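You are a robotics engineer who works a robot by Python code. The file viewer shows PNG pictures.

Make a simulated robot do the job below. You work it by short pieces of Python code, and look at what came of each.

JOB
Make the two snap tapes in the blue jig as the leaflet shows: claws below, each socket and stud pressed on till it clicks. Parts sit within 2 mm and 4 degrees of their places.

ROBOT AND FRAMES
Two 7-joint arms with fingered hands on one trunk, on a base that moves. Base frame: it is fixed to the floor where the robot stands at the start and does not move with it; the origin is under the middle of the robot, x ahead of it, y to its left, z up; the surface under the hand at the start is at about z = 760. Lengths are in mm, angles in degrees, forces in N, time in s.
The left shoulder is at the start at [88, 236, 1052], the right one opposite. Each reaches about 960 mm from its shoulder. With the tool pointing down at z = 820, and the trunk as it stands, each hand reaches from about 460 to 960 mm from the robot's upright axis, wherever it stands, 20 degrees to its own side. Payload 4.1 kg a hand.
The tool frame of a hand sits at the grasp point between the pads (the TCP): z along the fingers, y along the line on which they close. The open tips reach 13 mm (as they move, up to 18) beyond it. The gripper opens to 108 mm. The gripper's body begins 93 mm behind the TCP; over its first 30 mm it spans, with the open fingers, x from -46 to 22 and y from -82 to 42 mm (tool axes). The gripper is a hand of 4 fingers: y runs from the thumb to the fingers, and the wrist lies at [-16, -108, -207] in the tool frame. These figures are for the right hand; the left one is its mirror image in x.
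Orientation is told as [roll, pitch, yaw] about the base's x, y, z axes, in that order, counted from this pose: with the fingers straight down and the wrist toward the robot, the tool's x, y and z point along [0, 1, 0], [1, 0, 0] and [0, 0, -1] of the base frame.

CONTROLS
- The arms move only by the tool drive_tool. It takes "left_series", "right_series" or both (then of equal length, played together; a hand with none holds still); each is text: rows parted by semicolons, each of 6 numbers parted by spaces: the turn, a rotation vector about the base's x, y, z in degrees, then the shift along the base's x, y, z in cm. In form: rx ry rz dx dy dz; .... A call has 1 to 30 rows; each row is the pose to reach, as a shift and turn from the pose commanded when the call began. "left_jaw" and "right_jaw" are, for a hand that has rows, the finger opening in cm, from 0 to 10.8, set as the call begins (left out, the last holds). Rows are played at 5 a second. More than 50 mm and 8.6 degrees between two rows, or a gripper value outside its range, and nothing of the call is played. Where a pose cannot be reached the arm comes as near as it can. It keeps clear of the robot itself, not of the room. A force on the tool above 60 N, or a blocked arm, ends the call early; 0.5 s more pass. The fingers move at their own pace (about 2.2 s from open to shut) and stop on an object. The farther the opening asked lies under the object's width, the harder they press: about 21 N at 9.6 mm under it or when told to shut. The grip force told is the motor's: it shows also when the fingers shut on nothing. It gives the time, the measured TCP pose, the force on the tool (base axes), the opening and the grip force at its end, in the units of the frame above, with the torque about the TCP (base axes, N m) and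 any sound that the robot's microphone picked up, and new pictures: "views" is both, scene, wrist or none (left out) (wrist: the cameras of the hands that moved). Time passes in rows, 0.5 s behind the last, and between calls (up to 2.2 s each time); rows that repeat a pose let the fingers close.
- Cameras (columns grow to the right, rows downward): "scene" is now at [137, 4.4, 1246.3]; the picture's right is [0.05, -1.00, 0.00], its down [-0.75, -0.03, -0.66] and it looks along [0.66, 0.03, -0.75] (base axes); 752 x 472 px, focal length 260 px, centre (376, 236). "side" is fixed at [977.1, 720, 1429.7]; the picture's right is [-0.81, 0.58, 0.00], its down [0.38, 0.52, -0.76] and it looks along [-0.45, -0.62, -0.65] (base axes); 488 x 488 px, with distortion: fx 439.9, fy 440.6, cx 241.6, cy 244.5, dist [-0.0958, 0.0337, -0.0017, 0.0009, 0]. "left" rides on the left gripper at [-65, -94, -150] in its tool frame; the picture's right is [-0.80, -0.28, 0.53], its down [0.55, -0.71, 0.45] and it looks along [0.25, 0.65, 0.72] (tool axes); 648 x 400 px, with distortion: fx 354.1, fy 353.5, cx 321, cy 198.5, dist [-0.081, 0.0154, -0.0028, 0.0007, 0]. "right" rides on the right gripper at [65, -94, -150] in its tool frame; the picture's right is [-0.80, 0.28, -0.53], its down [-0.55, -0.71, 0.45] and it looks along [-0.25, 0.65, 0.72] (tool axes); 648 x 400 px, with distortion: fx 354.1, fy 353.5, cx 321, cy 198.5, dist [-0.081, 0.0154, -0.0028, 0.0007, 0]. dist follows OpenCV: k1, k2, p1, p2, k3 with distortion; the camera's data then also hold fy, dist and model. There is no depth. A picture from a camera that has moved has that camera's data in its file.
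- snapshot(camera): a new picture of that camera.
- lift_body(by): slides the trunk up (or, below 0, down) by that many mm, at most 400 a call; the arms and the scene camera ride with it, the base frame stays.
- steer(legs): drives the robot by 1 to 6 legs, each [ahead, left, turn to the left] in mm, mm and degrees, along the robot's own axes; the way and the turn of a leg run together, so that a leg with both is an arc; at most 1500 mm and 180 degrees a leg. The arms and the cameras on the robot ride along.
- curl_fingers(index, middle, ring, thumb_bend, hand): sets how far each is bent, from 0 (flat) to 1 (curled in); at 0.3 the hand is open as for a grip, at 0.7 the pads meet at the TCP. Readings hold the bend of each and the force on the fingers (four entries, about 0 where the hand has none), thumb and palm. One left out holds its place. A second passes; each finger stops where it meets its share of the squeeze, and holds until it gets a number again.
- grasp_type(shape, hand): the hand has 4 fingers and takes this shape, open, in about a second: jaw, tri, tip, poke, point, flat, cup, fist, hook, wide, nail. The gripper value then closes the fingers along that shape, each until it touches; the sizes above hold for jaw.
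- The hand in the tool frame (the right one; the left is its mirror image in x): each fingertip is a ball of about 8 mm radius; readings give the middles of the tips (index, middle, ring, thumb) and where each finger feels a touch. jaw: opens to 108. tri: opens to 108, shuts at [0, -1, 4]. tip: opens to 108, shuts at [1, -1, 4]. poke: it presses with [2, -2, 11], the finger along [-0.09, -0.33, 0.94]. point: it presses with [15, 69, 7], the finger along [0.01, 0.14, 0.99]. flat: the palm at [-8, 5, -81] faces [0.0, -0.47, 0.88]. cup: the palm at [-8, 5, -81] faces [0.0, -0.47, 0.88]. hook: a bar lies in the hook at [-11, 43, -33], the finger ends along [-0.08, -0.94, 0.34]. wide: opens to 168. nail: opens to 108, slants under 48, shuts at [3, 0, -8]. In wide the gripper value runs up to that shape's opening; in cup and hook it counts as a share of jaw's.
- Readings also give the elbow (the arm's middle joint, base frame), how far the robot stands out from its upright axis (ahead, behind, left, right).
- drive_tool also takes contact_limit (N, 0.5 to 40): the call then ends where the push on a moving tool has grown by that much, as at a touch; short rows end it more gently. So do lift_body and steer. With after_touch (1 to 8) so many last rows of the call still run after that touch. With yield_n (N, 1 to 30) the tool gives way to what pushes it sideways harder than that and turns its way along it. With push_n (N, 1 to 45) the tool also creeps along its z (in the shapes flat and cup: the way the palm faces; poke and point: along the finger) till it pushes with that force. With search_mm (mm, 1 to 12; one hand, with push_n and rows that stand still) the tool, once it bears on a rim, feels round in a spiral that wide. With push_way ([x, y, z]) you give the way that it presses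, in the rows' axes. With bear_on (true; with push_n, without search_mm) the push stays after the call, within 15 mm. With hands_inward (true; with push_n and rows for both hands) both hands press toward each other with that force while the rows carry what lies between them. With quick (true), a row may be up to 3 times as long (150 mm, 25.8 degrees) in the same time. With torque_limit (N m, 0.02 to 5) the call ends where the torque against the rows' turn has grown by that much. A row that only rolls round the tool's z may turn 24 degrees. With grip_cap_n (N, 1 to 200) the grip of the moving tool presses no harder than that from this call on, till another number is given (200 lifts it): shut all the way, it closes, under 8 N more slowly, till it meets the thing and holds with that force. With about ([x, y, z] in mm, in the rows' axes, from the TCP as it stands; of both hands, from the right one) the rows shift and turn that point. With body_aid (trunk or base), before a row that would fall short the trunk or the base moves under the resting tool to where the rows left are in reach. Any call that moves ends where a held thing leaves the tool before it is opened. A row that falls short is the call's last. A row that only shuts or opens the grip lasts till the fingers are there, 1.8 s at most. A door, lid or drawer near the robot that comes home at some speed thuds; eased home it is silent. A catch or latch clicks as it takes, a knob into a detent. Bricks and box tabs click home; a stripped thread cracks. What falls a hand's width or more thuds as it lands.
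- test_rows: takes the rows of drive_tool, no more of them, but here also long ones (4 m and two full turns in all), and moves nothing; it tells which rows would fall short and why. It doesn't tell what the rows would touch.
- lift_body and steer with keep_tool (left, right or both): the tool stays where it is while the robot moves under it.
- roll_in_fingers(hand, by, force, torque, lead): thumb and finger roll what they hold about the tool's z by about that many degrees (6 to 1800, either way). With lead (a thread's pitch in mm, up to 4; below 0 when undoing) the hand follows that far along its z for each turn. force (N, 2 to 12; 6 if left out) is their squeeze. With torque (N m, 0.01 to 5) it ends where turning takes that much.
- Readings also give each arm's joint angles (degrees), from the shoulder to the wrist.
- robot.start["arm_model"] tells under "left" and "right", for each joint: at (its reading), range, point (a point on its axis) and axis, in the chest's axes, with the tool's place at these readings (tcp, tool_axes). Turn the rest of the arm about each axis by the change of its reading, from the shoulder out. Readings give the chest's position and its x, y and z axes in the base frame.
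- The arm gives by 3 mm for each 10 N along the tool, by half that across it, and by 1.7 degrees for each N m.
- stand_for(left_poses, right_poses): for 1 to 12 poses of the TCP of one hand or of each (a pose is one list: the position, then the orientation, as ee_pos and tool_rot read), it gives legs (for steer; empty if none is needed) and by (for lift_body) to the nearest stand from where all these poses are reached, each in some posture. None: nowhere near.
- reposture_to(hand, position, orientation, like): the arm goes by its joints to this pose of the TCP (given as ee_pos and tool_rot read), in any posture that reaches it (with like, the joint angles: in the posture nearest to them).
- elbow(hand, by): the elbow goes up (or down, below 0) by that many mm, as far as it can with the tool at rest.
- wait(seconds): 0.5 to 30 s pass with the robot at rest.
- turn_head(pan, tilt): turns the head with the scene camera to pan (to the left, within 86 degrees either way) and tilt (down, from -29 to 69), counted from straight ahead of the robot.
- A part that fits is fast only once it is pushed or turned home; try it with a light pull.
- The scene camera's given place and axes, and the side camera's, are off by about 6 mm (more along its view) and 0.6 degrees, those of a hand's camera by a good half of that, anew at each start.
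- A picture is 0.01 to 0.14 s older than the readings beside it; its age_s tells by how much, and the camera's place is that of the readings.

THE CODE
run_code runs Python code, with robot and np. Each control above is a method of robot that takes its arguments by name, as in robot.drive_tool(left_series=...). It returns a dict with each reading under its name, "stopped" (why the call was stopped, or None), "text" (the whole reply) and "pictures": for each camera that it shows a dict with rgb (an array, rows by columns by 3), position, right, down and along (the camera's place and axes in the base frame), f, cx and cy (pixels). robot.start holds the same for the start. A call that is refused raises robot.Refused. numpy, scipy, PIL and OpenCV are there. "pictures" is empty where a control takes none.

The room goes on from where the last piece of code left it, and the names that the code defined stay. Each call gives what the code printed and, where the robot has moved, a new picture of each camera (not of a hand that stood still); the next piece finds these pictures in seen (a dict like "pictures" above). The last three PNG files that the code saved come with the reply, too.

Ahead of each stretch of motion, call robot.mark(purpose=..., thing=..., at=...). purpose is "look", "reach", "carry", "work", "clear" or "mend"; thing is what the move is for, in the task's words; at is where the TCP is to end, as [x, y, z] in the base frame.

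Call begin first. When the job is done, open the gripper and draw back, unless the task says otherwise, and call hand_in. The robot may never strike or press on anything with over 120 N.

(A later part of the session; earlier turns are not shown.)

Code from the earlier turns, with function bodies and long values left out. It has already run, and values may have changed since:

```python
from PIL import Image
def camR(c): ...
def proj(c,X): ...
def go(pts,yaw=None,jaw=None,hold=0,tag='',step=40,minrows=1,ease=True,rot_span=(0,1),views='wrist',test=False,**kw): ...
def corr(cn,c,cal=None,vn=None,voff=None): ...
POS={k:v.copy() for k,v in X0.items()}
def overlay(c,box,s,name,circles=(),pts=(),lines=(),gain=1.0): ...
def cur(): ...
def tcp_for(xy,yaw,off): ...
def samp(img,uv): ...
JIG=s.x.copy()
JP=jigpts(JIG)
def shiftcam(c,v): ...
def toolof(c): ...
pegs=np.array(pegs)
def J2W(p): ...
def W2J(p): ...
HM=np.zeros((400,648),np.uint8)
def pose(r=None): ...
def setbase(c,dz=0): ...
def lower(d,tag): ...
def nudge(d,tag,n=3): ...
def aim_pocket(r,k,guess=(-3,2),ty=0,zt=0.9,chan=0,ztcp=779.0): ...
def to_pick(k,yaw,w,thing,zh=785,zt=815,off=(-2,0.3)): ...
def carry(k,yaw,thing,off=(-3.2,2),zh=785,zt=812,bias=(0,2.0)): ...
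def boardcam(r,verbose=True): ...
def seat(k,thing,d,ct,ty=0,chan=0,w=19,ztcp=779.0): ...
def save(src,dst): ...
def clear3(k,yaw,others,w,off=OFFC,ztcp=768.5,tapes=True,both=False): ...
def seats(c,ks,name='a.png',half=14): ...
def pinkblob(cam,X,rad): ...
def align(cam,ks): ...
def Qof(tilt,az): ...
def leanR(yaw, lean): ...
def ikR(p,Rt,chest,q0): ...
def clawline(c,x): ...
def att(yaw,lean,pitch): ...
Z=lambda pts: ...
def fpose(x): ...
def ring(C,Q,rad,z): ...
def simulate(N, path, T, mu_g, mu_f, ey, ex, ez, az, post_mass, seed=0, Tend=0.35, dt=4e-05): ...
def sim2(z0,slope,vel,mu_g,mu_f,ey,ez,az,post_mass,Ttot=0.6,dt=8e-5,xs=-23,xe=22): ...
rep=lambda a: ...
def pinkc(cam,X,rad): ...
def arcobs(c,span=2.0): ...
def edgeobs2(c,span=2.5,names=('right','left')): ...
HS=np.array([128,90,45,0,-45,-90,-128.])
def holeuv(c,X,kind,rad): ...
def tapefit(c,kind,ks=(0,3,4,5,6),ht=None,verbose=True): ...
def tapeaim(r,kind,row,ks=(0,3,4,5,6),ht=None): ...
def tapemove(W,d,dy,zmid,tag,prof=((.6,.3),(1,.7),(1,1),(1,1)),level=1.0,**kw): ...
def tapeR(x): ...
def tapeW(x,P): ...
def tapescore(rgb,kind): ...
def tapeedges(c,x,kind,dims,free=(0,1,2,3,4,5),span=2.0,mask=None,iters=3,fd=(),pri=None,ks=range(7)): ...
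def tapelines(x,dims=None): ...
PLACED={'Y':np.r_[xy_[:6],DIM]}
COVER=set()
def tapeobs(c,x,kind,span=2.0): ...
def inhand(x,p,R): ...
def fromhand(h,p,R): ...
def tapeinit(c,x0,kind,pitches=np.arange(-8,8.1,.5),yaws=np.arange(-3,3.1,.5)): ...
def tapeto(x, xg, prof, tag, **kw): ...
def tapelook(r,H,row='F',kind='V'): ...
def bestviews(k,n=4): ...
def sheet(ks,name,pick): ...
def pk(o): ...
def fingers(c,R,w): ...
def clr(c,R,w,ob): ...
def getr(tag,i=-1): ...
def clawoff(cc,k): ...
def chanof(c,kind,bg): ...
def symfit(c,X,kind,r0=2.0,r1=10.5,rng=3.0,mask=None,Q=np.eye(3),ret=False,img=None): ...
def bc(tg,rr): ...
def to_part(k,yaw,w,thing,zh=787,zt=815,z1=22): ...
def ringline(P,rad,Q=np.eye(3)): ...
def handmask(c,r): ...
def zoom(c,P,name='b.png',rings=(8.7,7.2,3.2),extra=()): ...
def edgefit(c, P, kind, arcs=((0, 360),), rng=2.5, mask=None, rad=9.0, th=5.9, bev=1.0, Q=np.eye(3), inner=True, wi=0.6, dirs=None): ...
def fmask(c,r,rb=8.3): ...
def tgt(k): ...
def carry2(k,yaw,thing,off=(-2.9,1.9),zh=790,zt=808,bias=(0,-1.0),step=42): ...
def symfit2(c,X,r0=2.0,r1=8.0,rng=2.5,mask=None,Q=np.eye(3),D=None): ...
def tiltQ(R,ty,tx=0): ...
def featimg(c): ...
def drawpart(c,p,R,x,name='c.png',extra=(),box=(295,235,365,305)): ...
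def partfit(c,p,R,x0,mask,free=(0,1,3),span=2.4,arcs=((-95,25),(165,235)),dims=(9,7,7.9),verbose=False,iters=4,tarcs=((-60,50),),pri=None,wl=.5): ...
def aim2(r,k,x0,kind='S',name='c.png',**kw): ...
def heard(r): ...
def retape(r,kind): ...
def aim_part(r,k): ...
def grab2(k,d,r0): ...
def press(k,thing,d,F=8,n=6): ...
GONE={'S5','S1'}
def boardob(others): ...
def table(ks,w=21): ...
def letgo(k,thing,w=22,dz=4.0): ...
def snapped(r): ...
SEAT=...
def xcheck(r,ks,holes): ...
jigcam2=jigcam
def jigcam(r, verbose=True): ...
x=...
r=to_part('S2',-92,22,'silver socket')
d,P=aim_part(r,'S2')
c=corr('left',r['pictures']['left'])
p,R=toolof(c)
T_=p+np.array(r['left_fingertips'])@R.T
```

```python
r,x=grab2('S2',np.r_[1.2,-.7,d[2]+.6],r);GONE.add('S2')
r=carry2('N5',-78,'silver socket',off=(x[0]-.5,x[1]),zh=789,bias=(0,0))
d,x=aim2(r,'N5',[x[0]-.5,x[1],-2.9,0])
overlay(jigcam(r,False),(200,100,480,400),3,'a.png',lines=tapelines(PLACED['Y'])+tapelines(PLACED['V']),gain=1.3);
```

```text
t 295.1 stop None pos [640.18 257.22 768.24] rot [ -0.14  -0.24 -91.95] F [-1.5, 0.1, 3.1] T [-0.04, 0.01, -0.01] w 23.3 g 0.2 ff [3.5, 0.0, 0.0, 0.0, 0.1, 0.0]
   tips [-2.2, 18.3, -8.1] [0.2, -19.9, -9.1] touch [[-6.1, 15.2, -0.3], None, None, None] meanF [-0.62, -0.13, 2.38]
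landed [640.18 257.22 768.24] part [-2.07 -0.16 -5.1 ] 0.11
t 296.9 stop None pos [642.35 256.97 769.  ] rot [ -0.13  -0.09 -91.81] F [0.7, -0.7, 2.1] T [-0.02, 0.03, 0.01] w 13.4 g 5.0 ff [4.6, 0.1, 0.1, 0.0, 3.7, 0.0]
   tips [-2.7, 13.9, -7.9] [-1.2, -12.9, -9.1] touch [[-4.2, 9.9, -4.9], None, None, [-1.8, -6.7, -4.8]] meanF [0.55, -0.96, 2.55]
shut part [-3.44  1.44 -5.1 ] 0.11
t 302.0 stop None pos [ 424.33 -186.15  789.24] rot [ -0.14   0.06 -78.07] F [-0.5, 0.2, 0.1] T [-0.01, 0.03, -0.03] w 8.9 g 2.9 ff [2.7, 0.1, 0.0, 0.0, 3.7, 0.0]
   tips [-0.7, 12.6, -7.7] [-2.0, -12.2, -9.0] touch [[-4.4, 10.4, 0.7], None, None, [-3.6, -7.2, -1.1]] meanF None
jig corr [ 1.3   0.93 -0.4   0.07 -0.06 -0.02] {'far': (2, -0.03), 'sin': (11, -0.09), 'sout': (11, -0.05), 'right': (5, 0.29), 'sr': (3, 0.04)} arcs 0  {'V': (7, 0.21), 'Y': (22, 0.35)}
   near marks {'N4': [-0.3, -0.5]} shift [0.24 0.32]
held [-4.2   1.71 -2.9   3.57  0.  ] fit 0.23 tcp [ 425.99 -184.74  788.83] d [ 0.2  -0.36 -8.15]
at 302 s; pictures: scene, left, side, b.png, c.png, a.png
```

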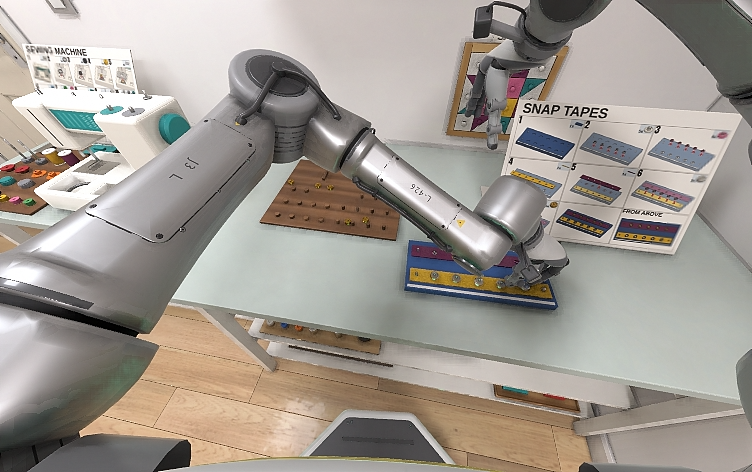

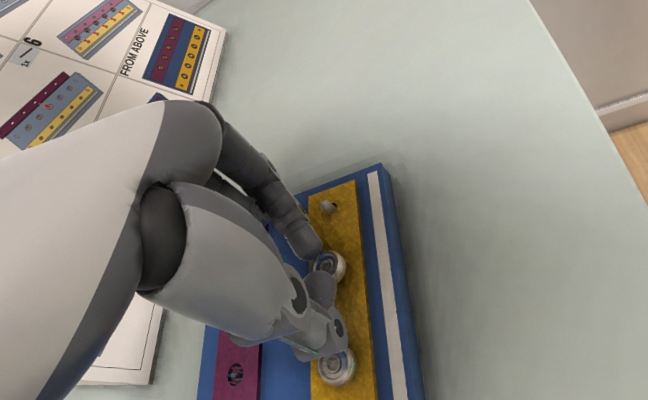

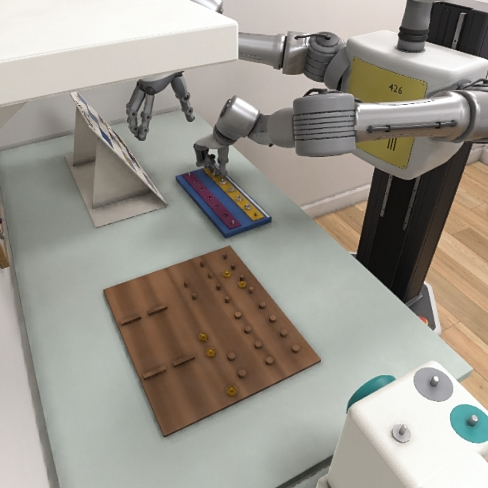

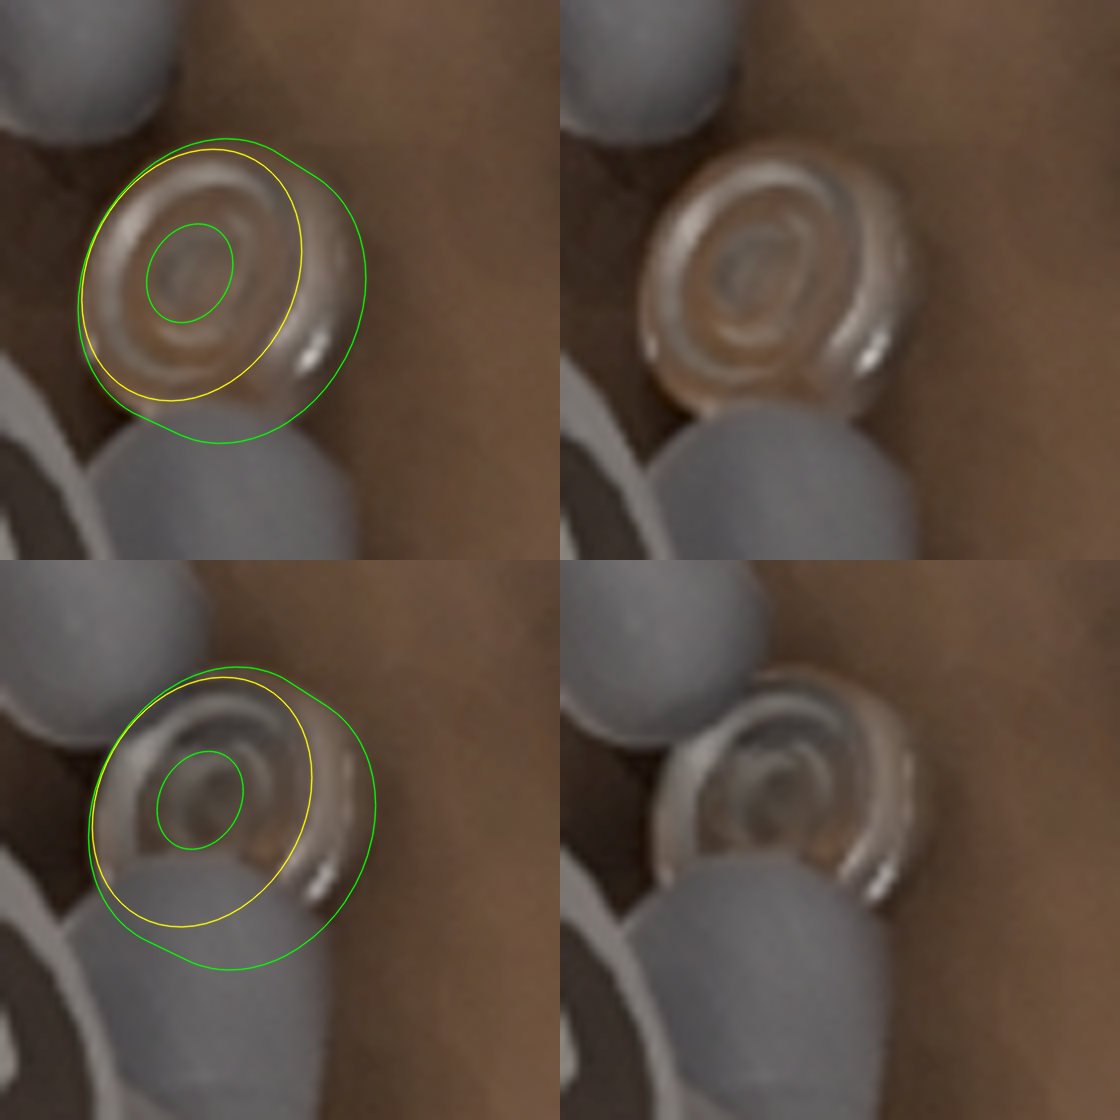

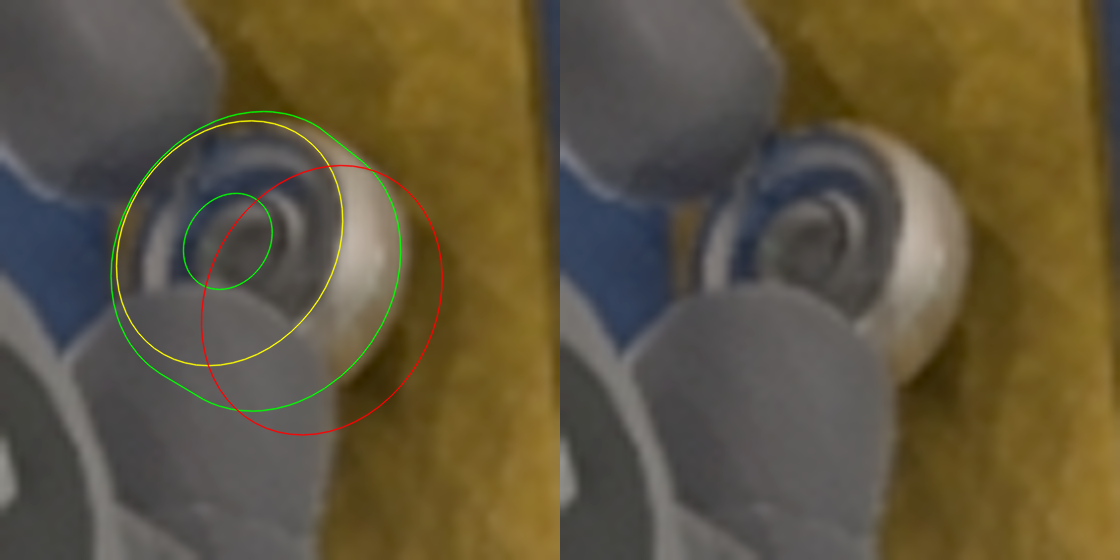

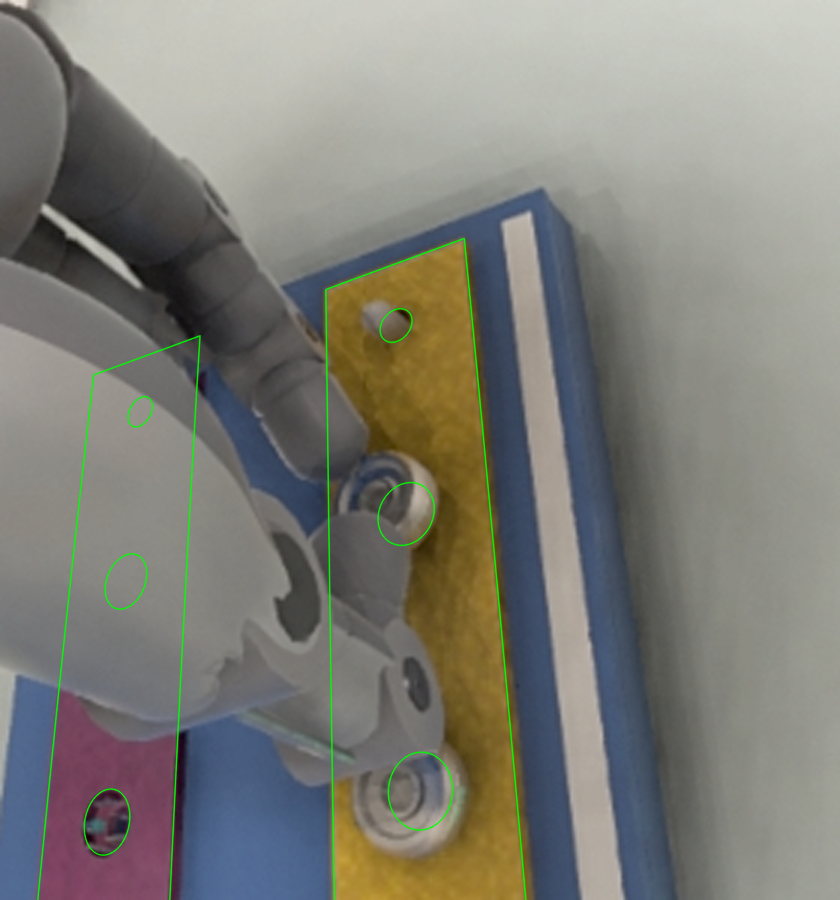

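```python
def aim2(r,k,x0,name='c.png',arcs=((-95,10),(165,235)),**kw):
    c=jigcam(r);setbase(c);p,R=toolof(c)
    x,e=partfit(c,p,R,x0,fmask(c,r,7.6),arcs=arcs,**kw)
    Q=tiltQ(R,x[3],x[4]);B=p+R@x[:3]-Q[:,2]*x[6]
    d=np.r_[(tgt(k)-B)[:2],JIG[2]-B[2]]
    print('held',x[:5],'fit',round(e,2),'tcp',p,'d',d)
    drawpart(c,p,R,x,name,extra=[(tgt(k)+[0,0,2.8],9)])
    return d,x
d,x=aim2(r,'N5',[-4.6,1.2,-2.9,-2],arcs=((-95,20),),free=(0,1),name='a.png')
if np.hypot(d[0],d[1])<.9:
    r=press('N5','silver socket',d*[.8,.8,1],n=6)
    d,x=aim2(r,'N5',x[:4],name='b.png',arcs=((-95,20),),free=(0,1))
    if snapped(r): r=letgo('N5','silver socket')
```

```text
jig corr [ 1.3   0.93 -0.4   0.07 -0.06 -0.02] {'far': (2, -0.03), 'sin': (11, -0.09), 'sout': (11, -0.05), 'right': (5, 0.29), 'sr': (3, 0.04)} arcs 0  {'V': (7, 0.21), 'Y': (22, 0.35)}
   near marks {'N4': [-0.3, -0.5]} shift [0.24 0.32]
held [-4.46  0.91 -2.9  -2.    0.  ] fit 0.1 tcp [ 425.99 -184.74  788.83] d [ 1.29 -0.95 -8.14]
at 302 s; pictures: a.png
```

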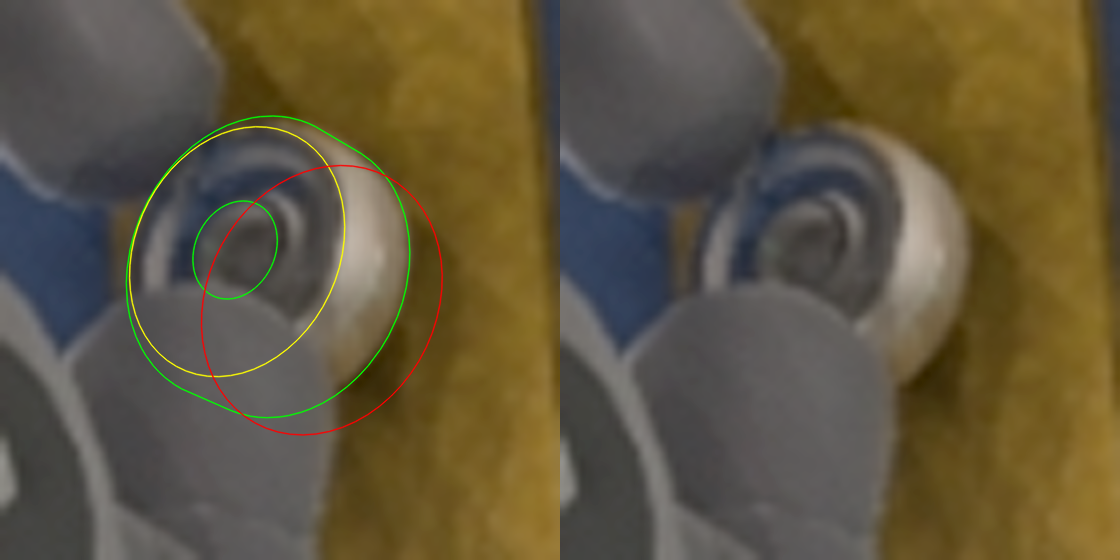

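```python
r=lower([1.05,-.75,-1.2],'N5 low');d,x=aim2(r,'N5',[-4.3,1.1,-2.5,-2],arcs=((-95,20),),free=(0,1),name='a.png')
if np.hypot(d[0],d[1])<.9:
    r=press('N5','silver socket',d*[.8,.8,1],n=6)
    d,x=aim2(r,'N5',x[:4],name='b.png',arcs=((-95,20),),free=(0,1))
    if snapped(r): r=letgo('N5','silver socket')
```

```text
t 303.3 stop None pos [ 427.86 -187.2   788.62] rot [ -0.23   0.07 -78.02] F [-0.9, -0.3, 0.6] T [-0.01, -0.03, -0.03] w 8.5 g 2.4 ff [2.4, 0.0, 0.0, 0.0, 3.3, 0.0]
   tips [-3.0, 13.5, -7.1] [-2.0, -12.2, -9.0] touch [[-5.2, 10.1, 1.8], None, None, [-4.0, -7.0, -0.6]] meanF None
jig corr [ 0.03  0.87 -0.52  0.08 -0.07 -0.06] {'far': (2, -0.07), 'sin': (11, -0.05), 'sout': (11, 0.0), 'right': (5, 0.3), 'sr': (3, -0.0)} arcs 0  {'V': (6, 0.17), 'Y': (21, 0.41)}
   near marks {'N4': [-0.3, -0.2]} shift [0.21 0.16]
held [-4.57  1.01 -2.5  -2.    0.  ] fit 0.22 tcp [ 428.2  -186.06  788.1 ] d [-0.83  0.49 -7.02]
at 303 s; pictures: scene, side, a.png
```

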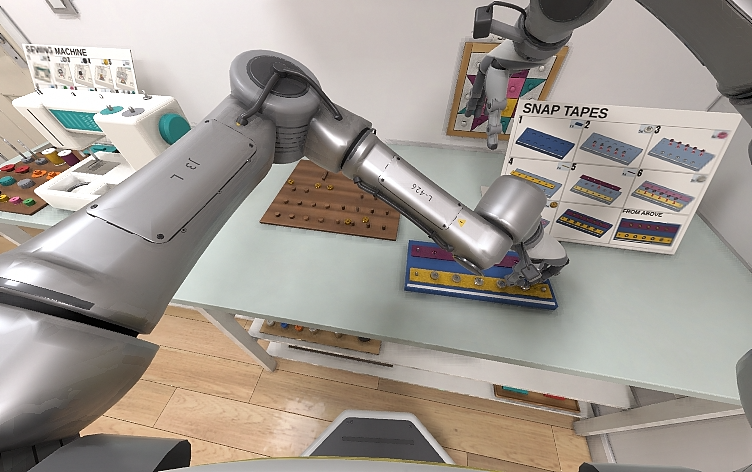

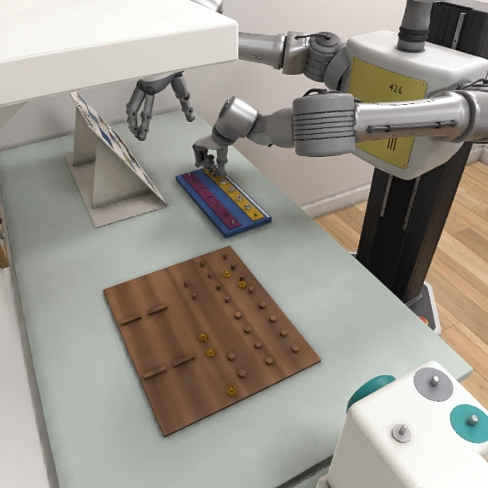

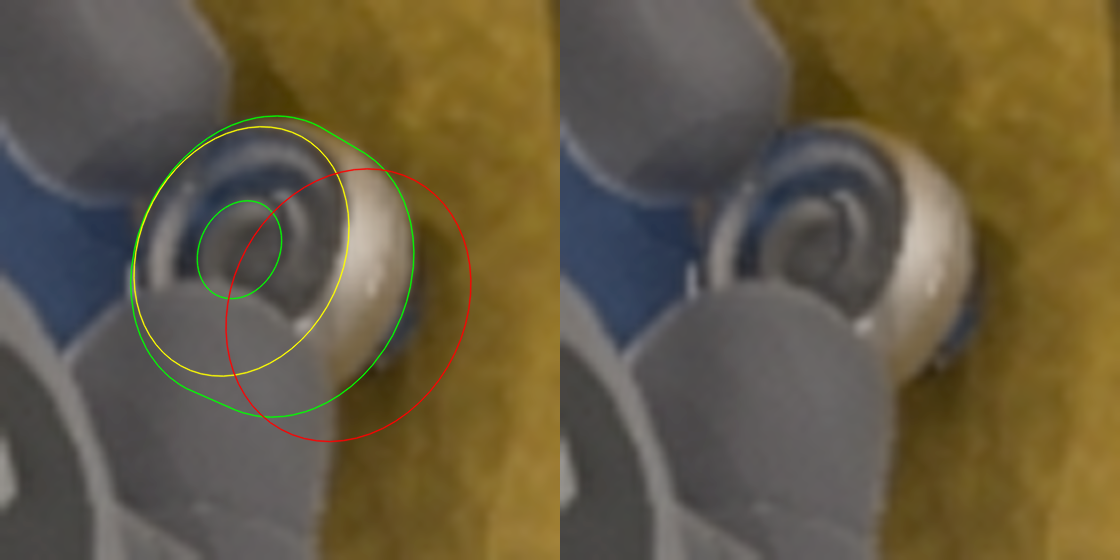

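```python
r=press('N5','silver socket',d*[.7,.7,1],n=6)
d,x=aim2(r,'N5',x[:4],name='b.png',arcs=((-95,20),),free=(0,1))
if snapped(r): r=letgo('N5','silver socket')
```

```text
t 305.3 stop None pos [ 426.14 -187.74  783.57] rot [ -0.16  -0.27 -78.09] F [1.0, 0.1, 7.9] T [-0.02, 0.01, -0.02] w 10.3 g 5.3 ff [6.4, 0.0, 0.1, 0.0, 4.5, 0.0]
   > heard: snap
   tips [-3.4, 13.0, -8.1] [-1.3, -14.0, -8.7] touch [[-3.5, 8.7, -2.3], None, None, [-3.6, -7.8, -1.8]] meanF [0.11, -0.35, 6.56]
jig corr [ 0.46  1.48  0.42  0.06 -0.11  0.03] {'far': (2, -0.07), 'sin': (11, -0.25), 'sout': (11, -0.21), 'right': (5, 0.25), 'sr': (3, 0.1)} arcs 0  {'V': (7, 0.19), 'Y': (21, 1.31)}
held [-4.39  0.87 -2.5  -2.    0.  ] fit 0.09 tcp [ 426.91 -186.08  784.07] d [ 0.29  0.36 -2.99]
t 306.5 stop None pos [ 426.09 -186.44  785.15] rot [ -0.19   0.08 -78.08] F [0.3, -0.4, -0.4] T [0.0, -0.02, -0.01] w 21.5 g 0.1 ff [0.0, 0.1, 0.0, 0.0, 0.1, 0.1]
   tips [-2.1, 18.3, -7.9] [-1.2, -17.7, -8.6] touch None meanF None
jig corr [ 0.31  0.69 -0.48  0.05 -0.19  0.07] {'far': (2, -0.11), 'sin': (11, -0.18), 'sout': (11, -0.17), 'right': (5, 0.21), 'sr': (3, 0.06)} arcs 0  {'V': (6, 0.22), 'Y': (16, 1.17)}
seat [ 0.1  -0.38  9.8 ] tilt -0.3 fit 0.1
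at 306 s; pictures: scene, left, side, b.png, c.png
```

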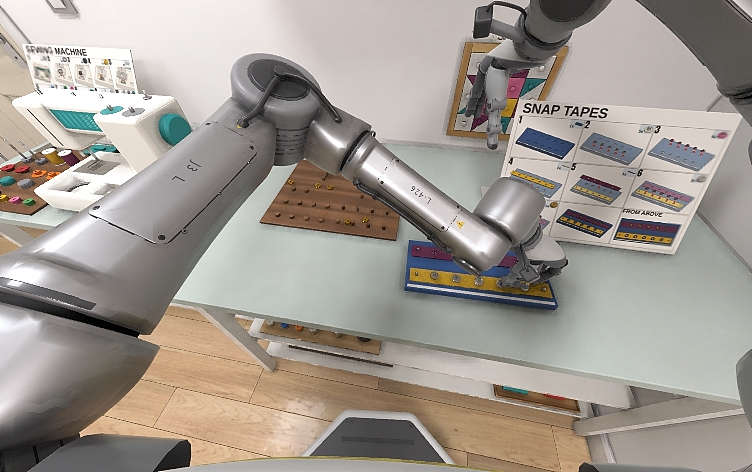

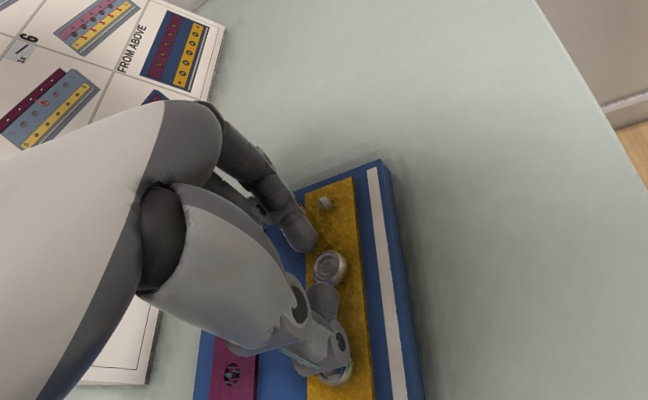

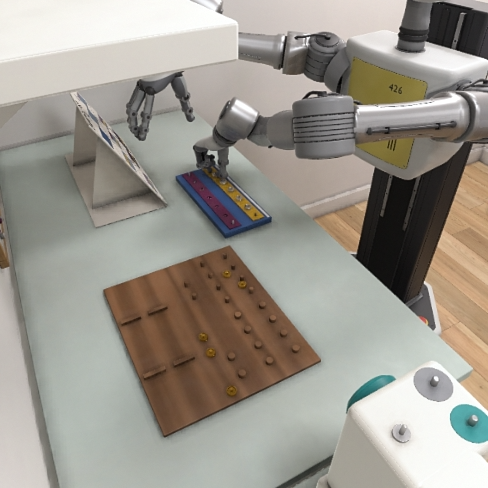

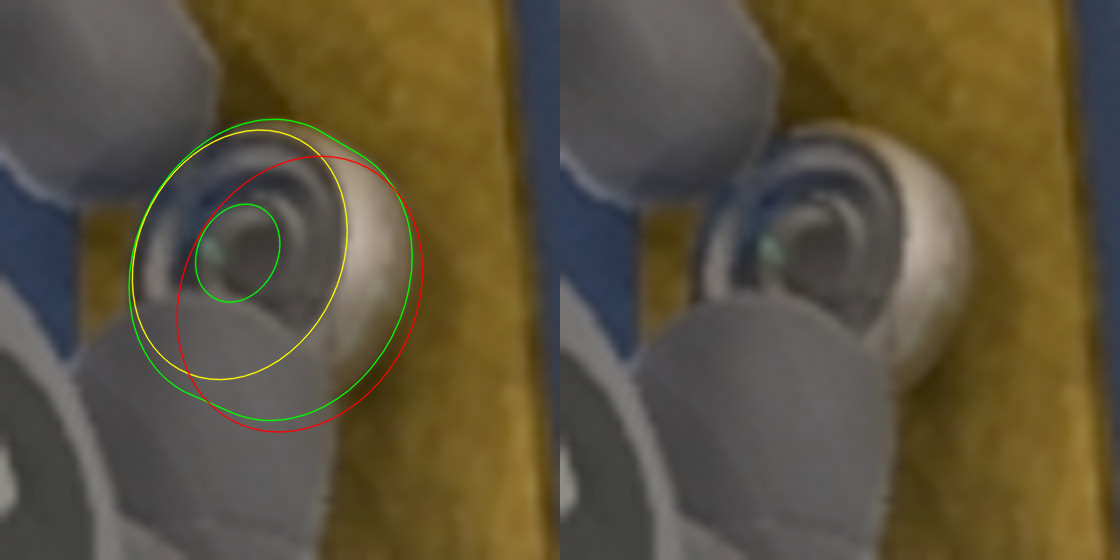

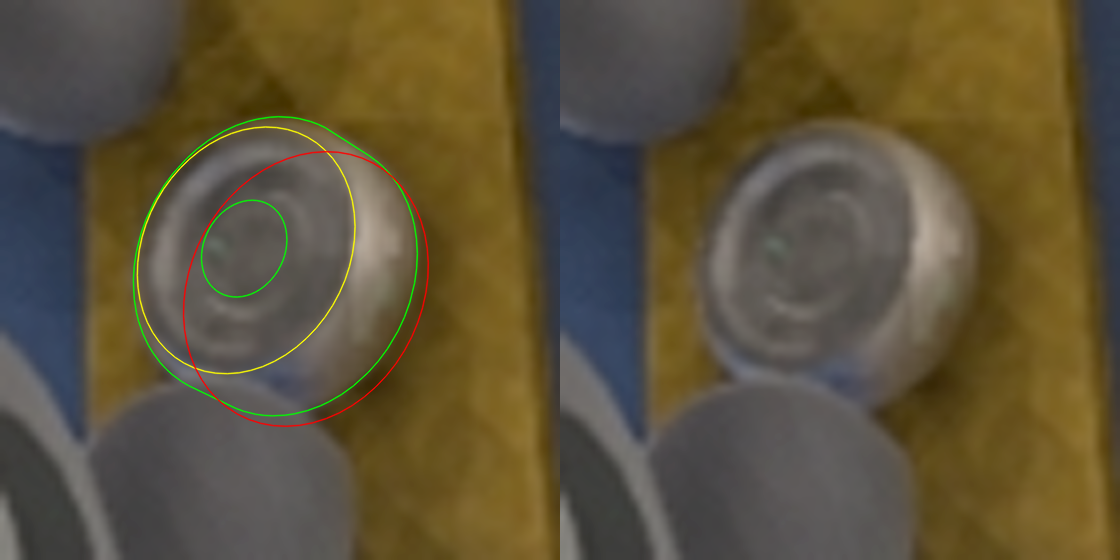

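```python
xy2=retape(r,'Y');PLACED['Y'][:6]=xy2[:6]
for i in (0,3,6): print(i,W2J(tapeW(xy2,(0,HS[i],0)))[0]-W2J(JP['N%d'%i]))
setbase(jigcam(r));SEAT.clear()
table(['G1','G2','G3','G4','G5'])
p,_=pose();t_=tcp_for(tgt('F2'),-95,(-3,1.3));print(go([[*p[:2],810],[*t_,810],[*t_,783]],-95,test=True)['text'][:30])
r=to_part('G5',-99,21,'gold stud');d,P=aim_part(r,'G5')
c=corr('left',r['pictures']['left']);p,R=toolof(c);T_=p+np.array(r['left_fingertips'])@R.T
def pegview(r,k,d,P):
    c=corr('left',r['pictures']['left']);p,R=toolof(c);T_=p+np.array(r['left_fingertips'])@R.T
    overlay(c,(240,190,440,380),5,'b.png',circles=[(np.r_[T_[i][:2]+d[:2],776],8,(255,255,0)) for i in (0,3)]+[(np.r_[q[:2]+(P-POS[k])[:2],779 if q[1]<240 else 774.7],4.5 if q[1]<240 else 6.8,(0,255,255)) for q in pegs if np.linalg.norm(q[:2]-p[:2])<60],gain=1.2)
pegview(r,'G5',d,P)
```

```text
jig corr [ 0.86  0.78 -0.3   0.03 -0.08 -0.02] {'far': (2, -0.07), 'sin': (11, -0.0), 'sout': (11, -0.0), 'right': (5, 0.1), 'sr': (3, -0.05)} arcs 0  {'V': (7, 0.1)}
n {np.str_('L'): 0, np.str_('R'): 7, np.str_('far'): 6, np.str_('near'): 14} med px 0.17 sd [0.11 0.1  0.08]
Y moved [ 0.57 -0.7   0.    0.31  0.    0.  ]
0 [-0.52 -0.59  2.85]
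3 [ 0.1  -0.59  2.8 ]
6 [ 0.73 -0.58  2.75]
jig corr [ 0.82  0.78 -0.33  0.03 -0.09 -0.02] {'far': (2, -0.08), 'sin': (11, -0.05), 'sout': (11, 0.0), 'right': (5, 0.09), 'sr': (3, -0.06)} arcs 0  {'V': (7, 0.09), 'Y': (21, 0.19)}
     -100  -95  -90  -85  -80  -75  -70  -65  -60  -55  -50  -45  -40  -35  -30  -25  -20  -15  -10   -5    0    5   10
G1    9.9  9.9  9.9  9.9  9.9  9.9  9.9  9.9  9.9  9.9  9.9  9.9  9.9  9.9  9.9  9.9  9.9  9.9  9.9  8.2  6.0  3.8  1.9
G2   -1.3 -0.8 -0.3  0.6  1.9  3.5  3.7  1.7  0.2 -0.9 -1.4 -1.6 -1.5 -2.2 -3.1 -3.5 -3.5 -3.1 -2.1 -0.6  1.2  3.2  5.2
G3   -2.4 -2.3 -1.6 -0.2  0.7  2.1  3.9  5.9  8.1  9.9  9.9  9.9  9.9  9.9  9.9  9.9  9.9  9.9  9.9  9.9  9.9  9.9  9.8
G4   -7.2 -5.8 -7.6 -8.3 -8.3 -8.3 -7.9 -6.6 -4.8 -2.9 -0.9  1.1  3.0  4.1  2.9  2.5  2.9  4.1  6.0  6.1  4.9  3.6  2.4
G5    5.9  3.9  2.5  1.3 -0.0 -1.5 -3.7 -5.4 -6.0 -6.1 -5.9 -4.8 -3.0 -3.9 -4.7 -4.9 -4.3 -3.1 -1.2  0.0 -1.8 -3.6 -5.5
every row is in reach
left fin
t 309.9 stop None pos [616.41 150.73 787.25] rot [  0.2   -0.07 -98.98] F [0.8, 0.0, -0.3] T [0.0, -0.01, -0.02] w 21.0 g 0.1 ff [0.0, 0.0, 0.0, 0.0, 0.0, 0.0]
   tips [-1.8, 19.2, -7.1] [-0.4, -19.1, -9.9] touch None meanF None
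part-map [ 0.  -2.6  0. ] [ 0.44 -2.76  0.  ] fit 0.22 d [  0.02  -2.8  -19.55] tcp [616.41 150.73 787.25]
at 310 s; pictures: scene, left, side, a.png, b.png
```

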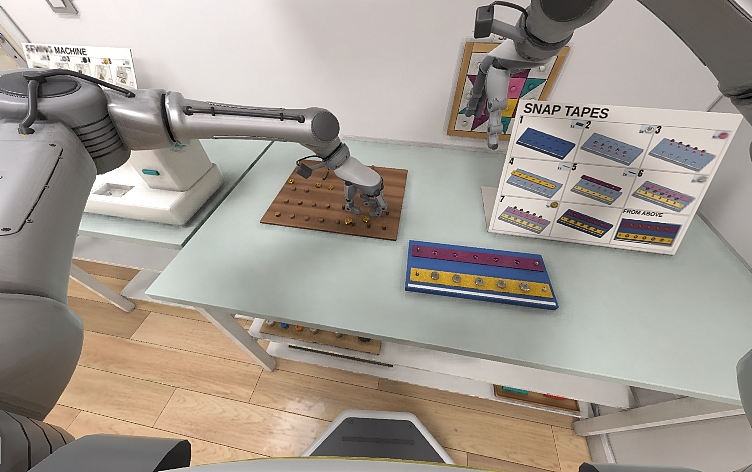

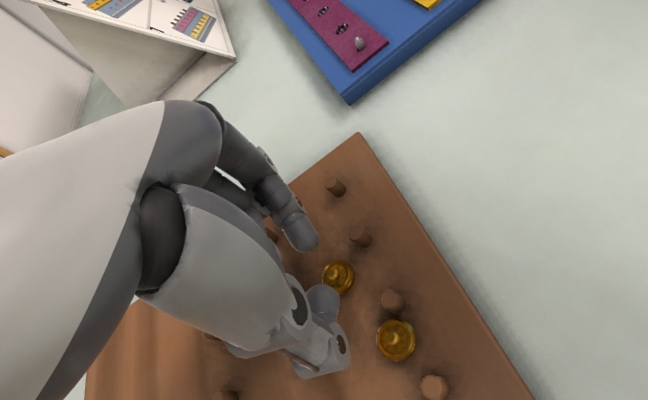

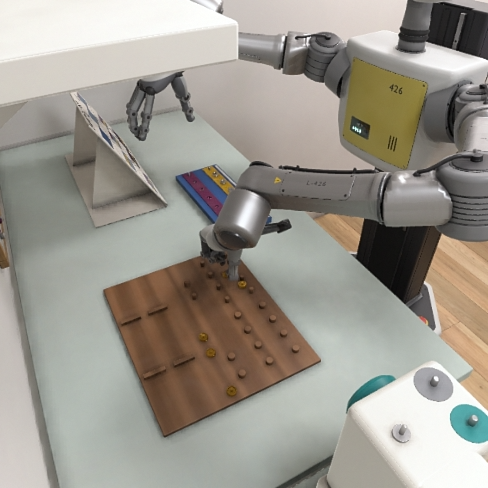

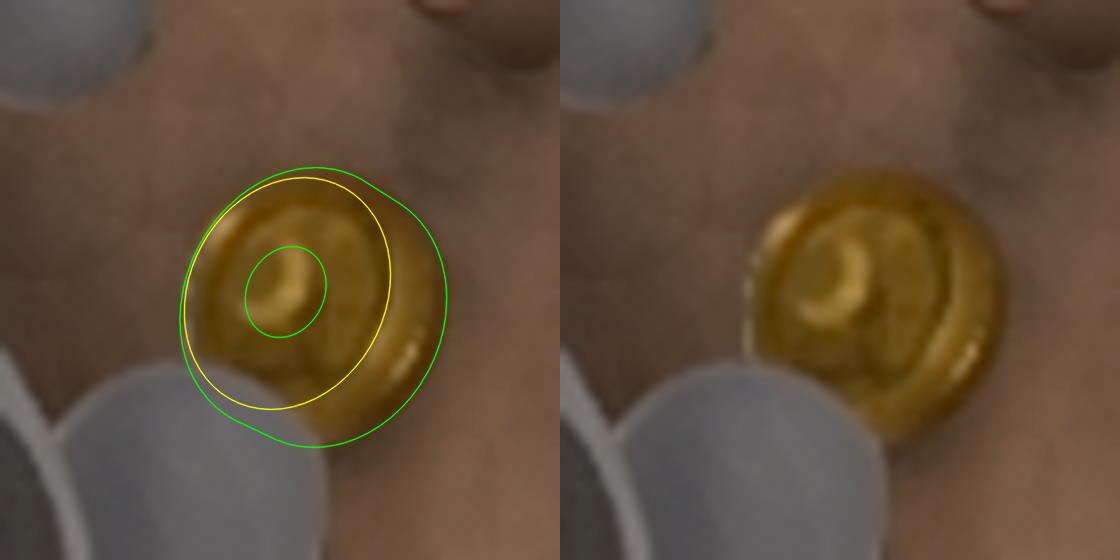

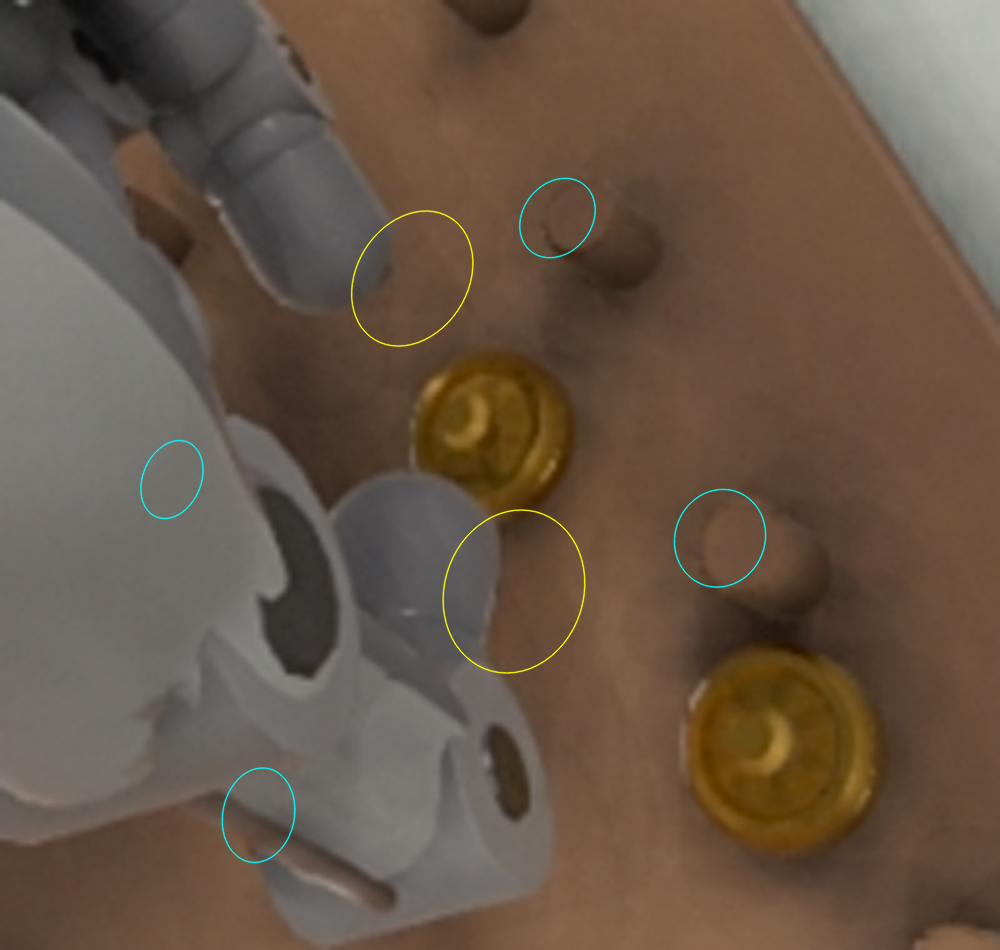

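```python
r,x=grab2('G5',d+[-.1,.7,0],r);GONE.add('G5')
r=carry2('F2',-92,'gold stud',off=(x[0]-.5,x[1]),zh=789,bias=(0,0))
GA=((-95,20),(165,235))
d,x=aim2(r,'F2',[x[0]-.5,x[1],-2.8,0],tarcs=(),arcs=GA,free=(0,1))
overlay(jigcam(r,False),(200,60,520,400),3,'a.png',lines=tapelines(PLACED['Y'])+tapelines(PLACED['V']),gain=1.3);
```

```text
t 311.3 stop None pos [614.22 146.95 768.88] rot [  0.28  -0.16 -99.13] F [-0.4, -0.3, 2.8] T [-0.07, 0.02, -0.01] w 20.8 g 0.1 ff [2.7, 0.1, 0.0, 0.0, 0.0, 0.0]
   tips [-2.2, 18.1, -8.4] [-0.4, -19.1, -9.9] touch [[-6.3, 16.0, 1.5], None, None, None] meanF [0.02, -0.51, 3.24]
landed [614.22 146.95 768.88] part [-1.52 -1.45 -5.1 ] 0.19
t 313.1 stop None pos [614.4  147.06 769.16] rot [  0.3   -0.07 -99.13] F [0.1, -0.9, 3.7] T [-0.04, -0.01, 0.0] w 13.3 g 4.7 ff [5.0, 0.0, 0.0, 0.0, 3.3, 0.0]
   tips [-2.8, 15.5, -8.7] [-1.4, -12.5, -9.1] touch [[-3.8, 10.8, -4.2], None, None, [-1.8, -7.2, -5.3]] meanF [0.34, -0.83, 3.04]
shut part [-1.88  1.65 -5.1 ] 0.24
t 315.9 stop None pos [502.33 -61.57 789.71] rot [ -0.38   0.16 -91.73] F [0.1, -0.7, -0.8] T [-0.01, 0.01, -0.03] w 11.9 g 5.2 ff [5.2, 0.1, 0.0, 0.1, 3.8, 0.0]
   tips [-3.7, 14.2, -8.5] [-2.0, -12.7, -9.1] touch [[-1.2, 10.0, -2.7], None, None, [-1.3, -7.0, -1.4]] meanF None
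jig corr [ 1.09  2.6  -1.55 -0.12 -0.21 -0.05] {'far': (4, 0.0), 'sin': (28, -0.06), 'sout': (27, 0.04), 'right': (4, 0.64), 'sr': (3, -0.22)} arcs 0  {'V': (71, 0.3), 'Y': (72, 0.15)}
   near marks {'V1': [-0.1, 0.2], 'V4': [-0.1, 0.4]} shift [ 0.09 -0.21]
held [-1.8   0.91 -2.8   0.    0.  ] fit 0.11 tcp [503.96 -59.55 788.57] d [-1.79  0.06 -7.78]
at 316 s; pictures: scene, left, side, b.png, c.png, a.png
```

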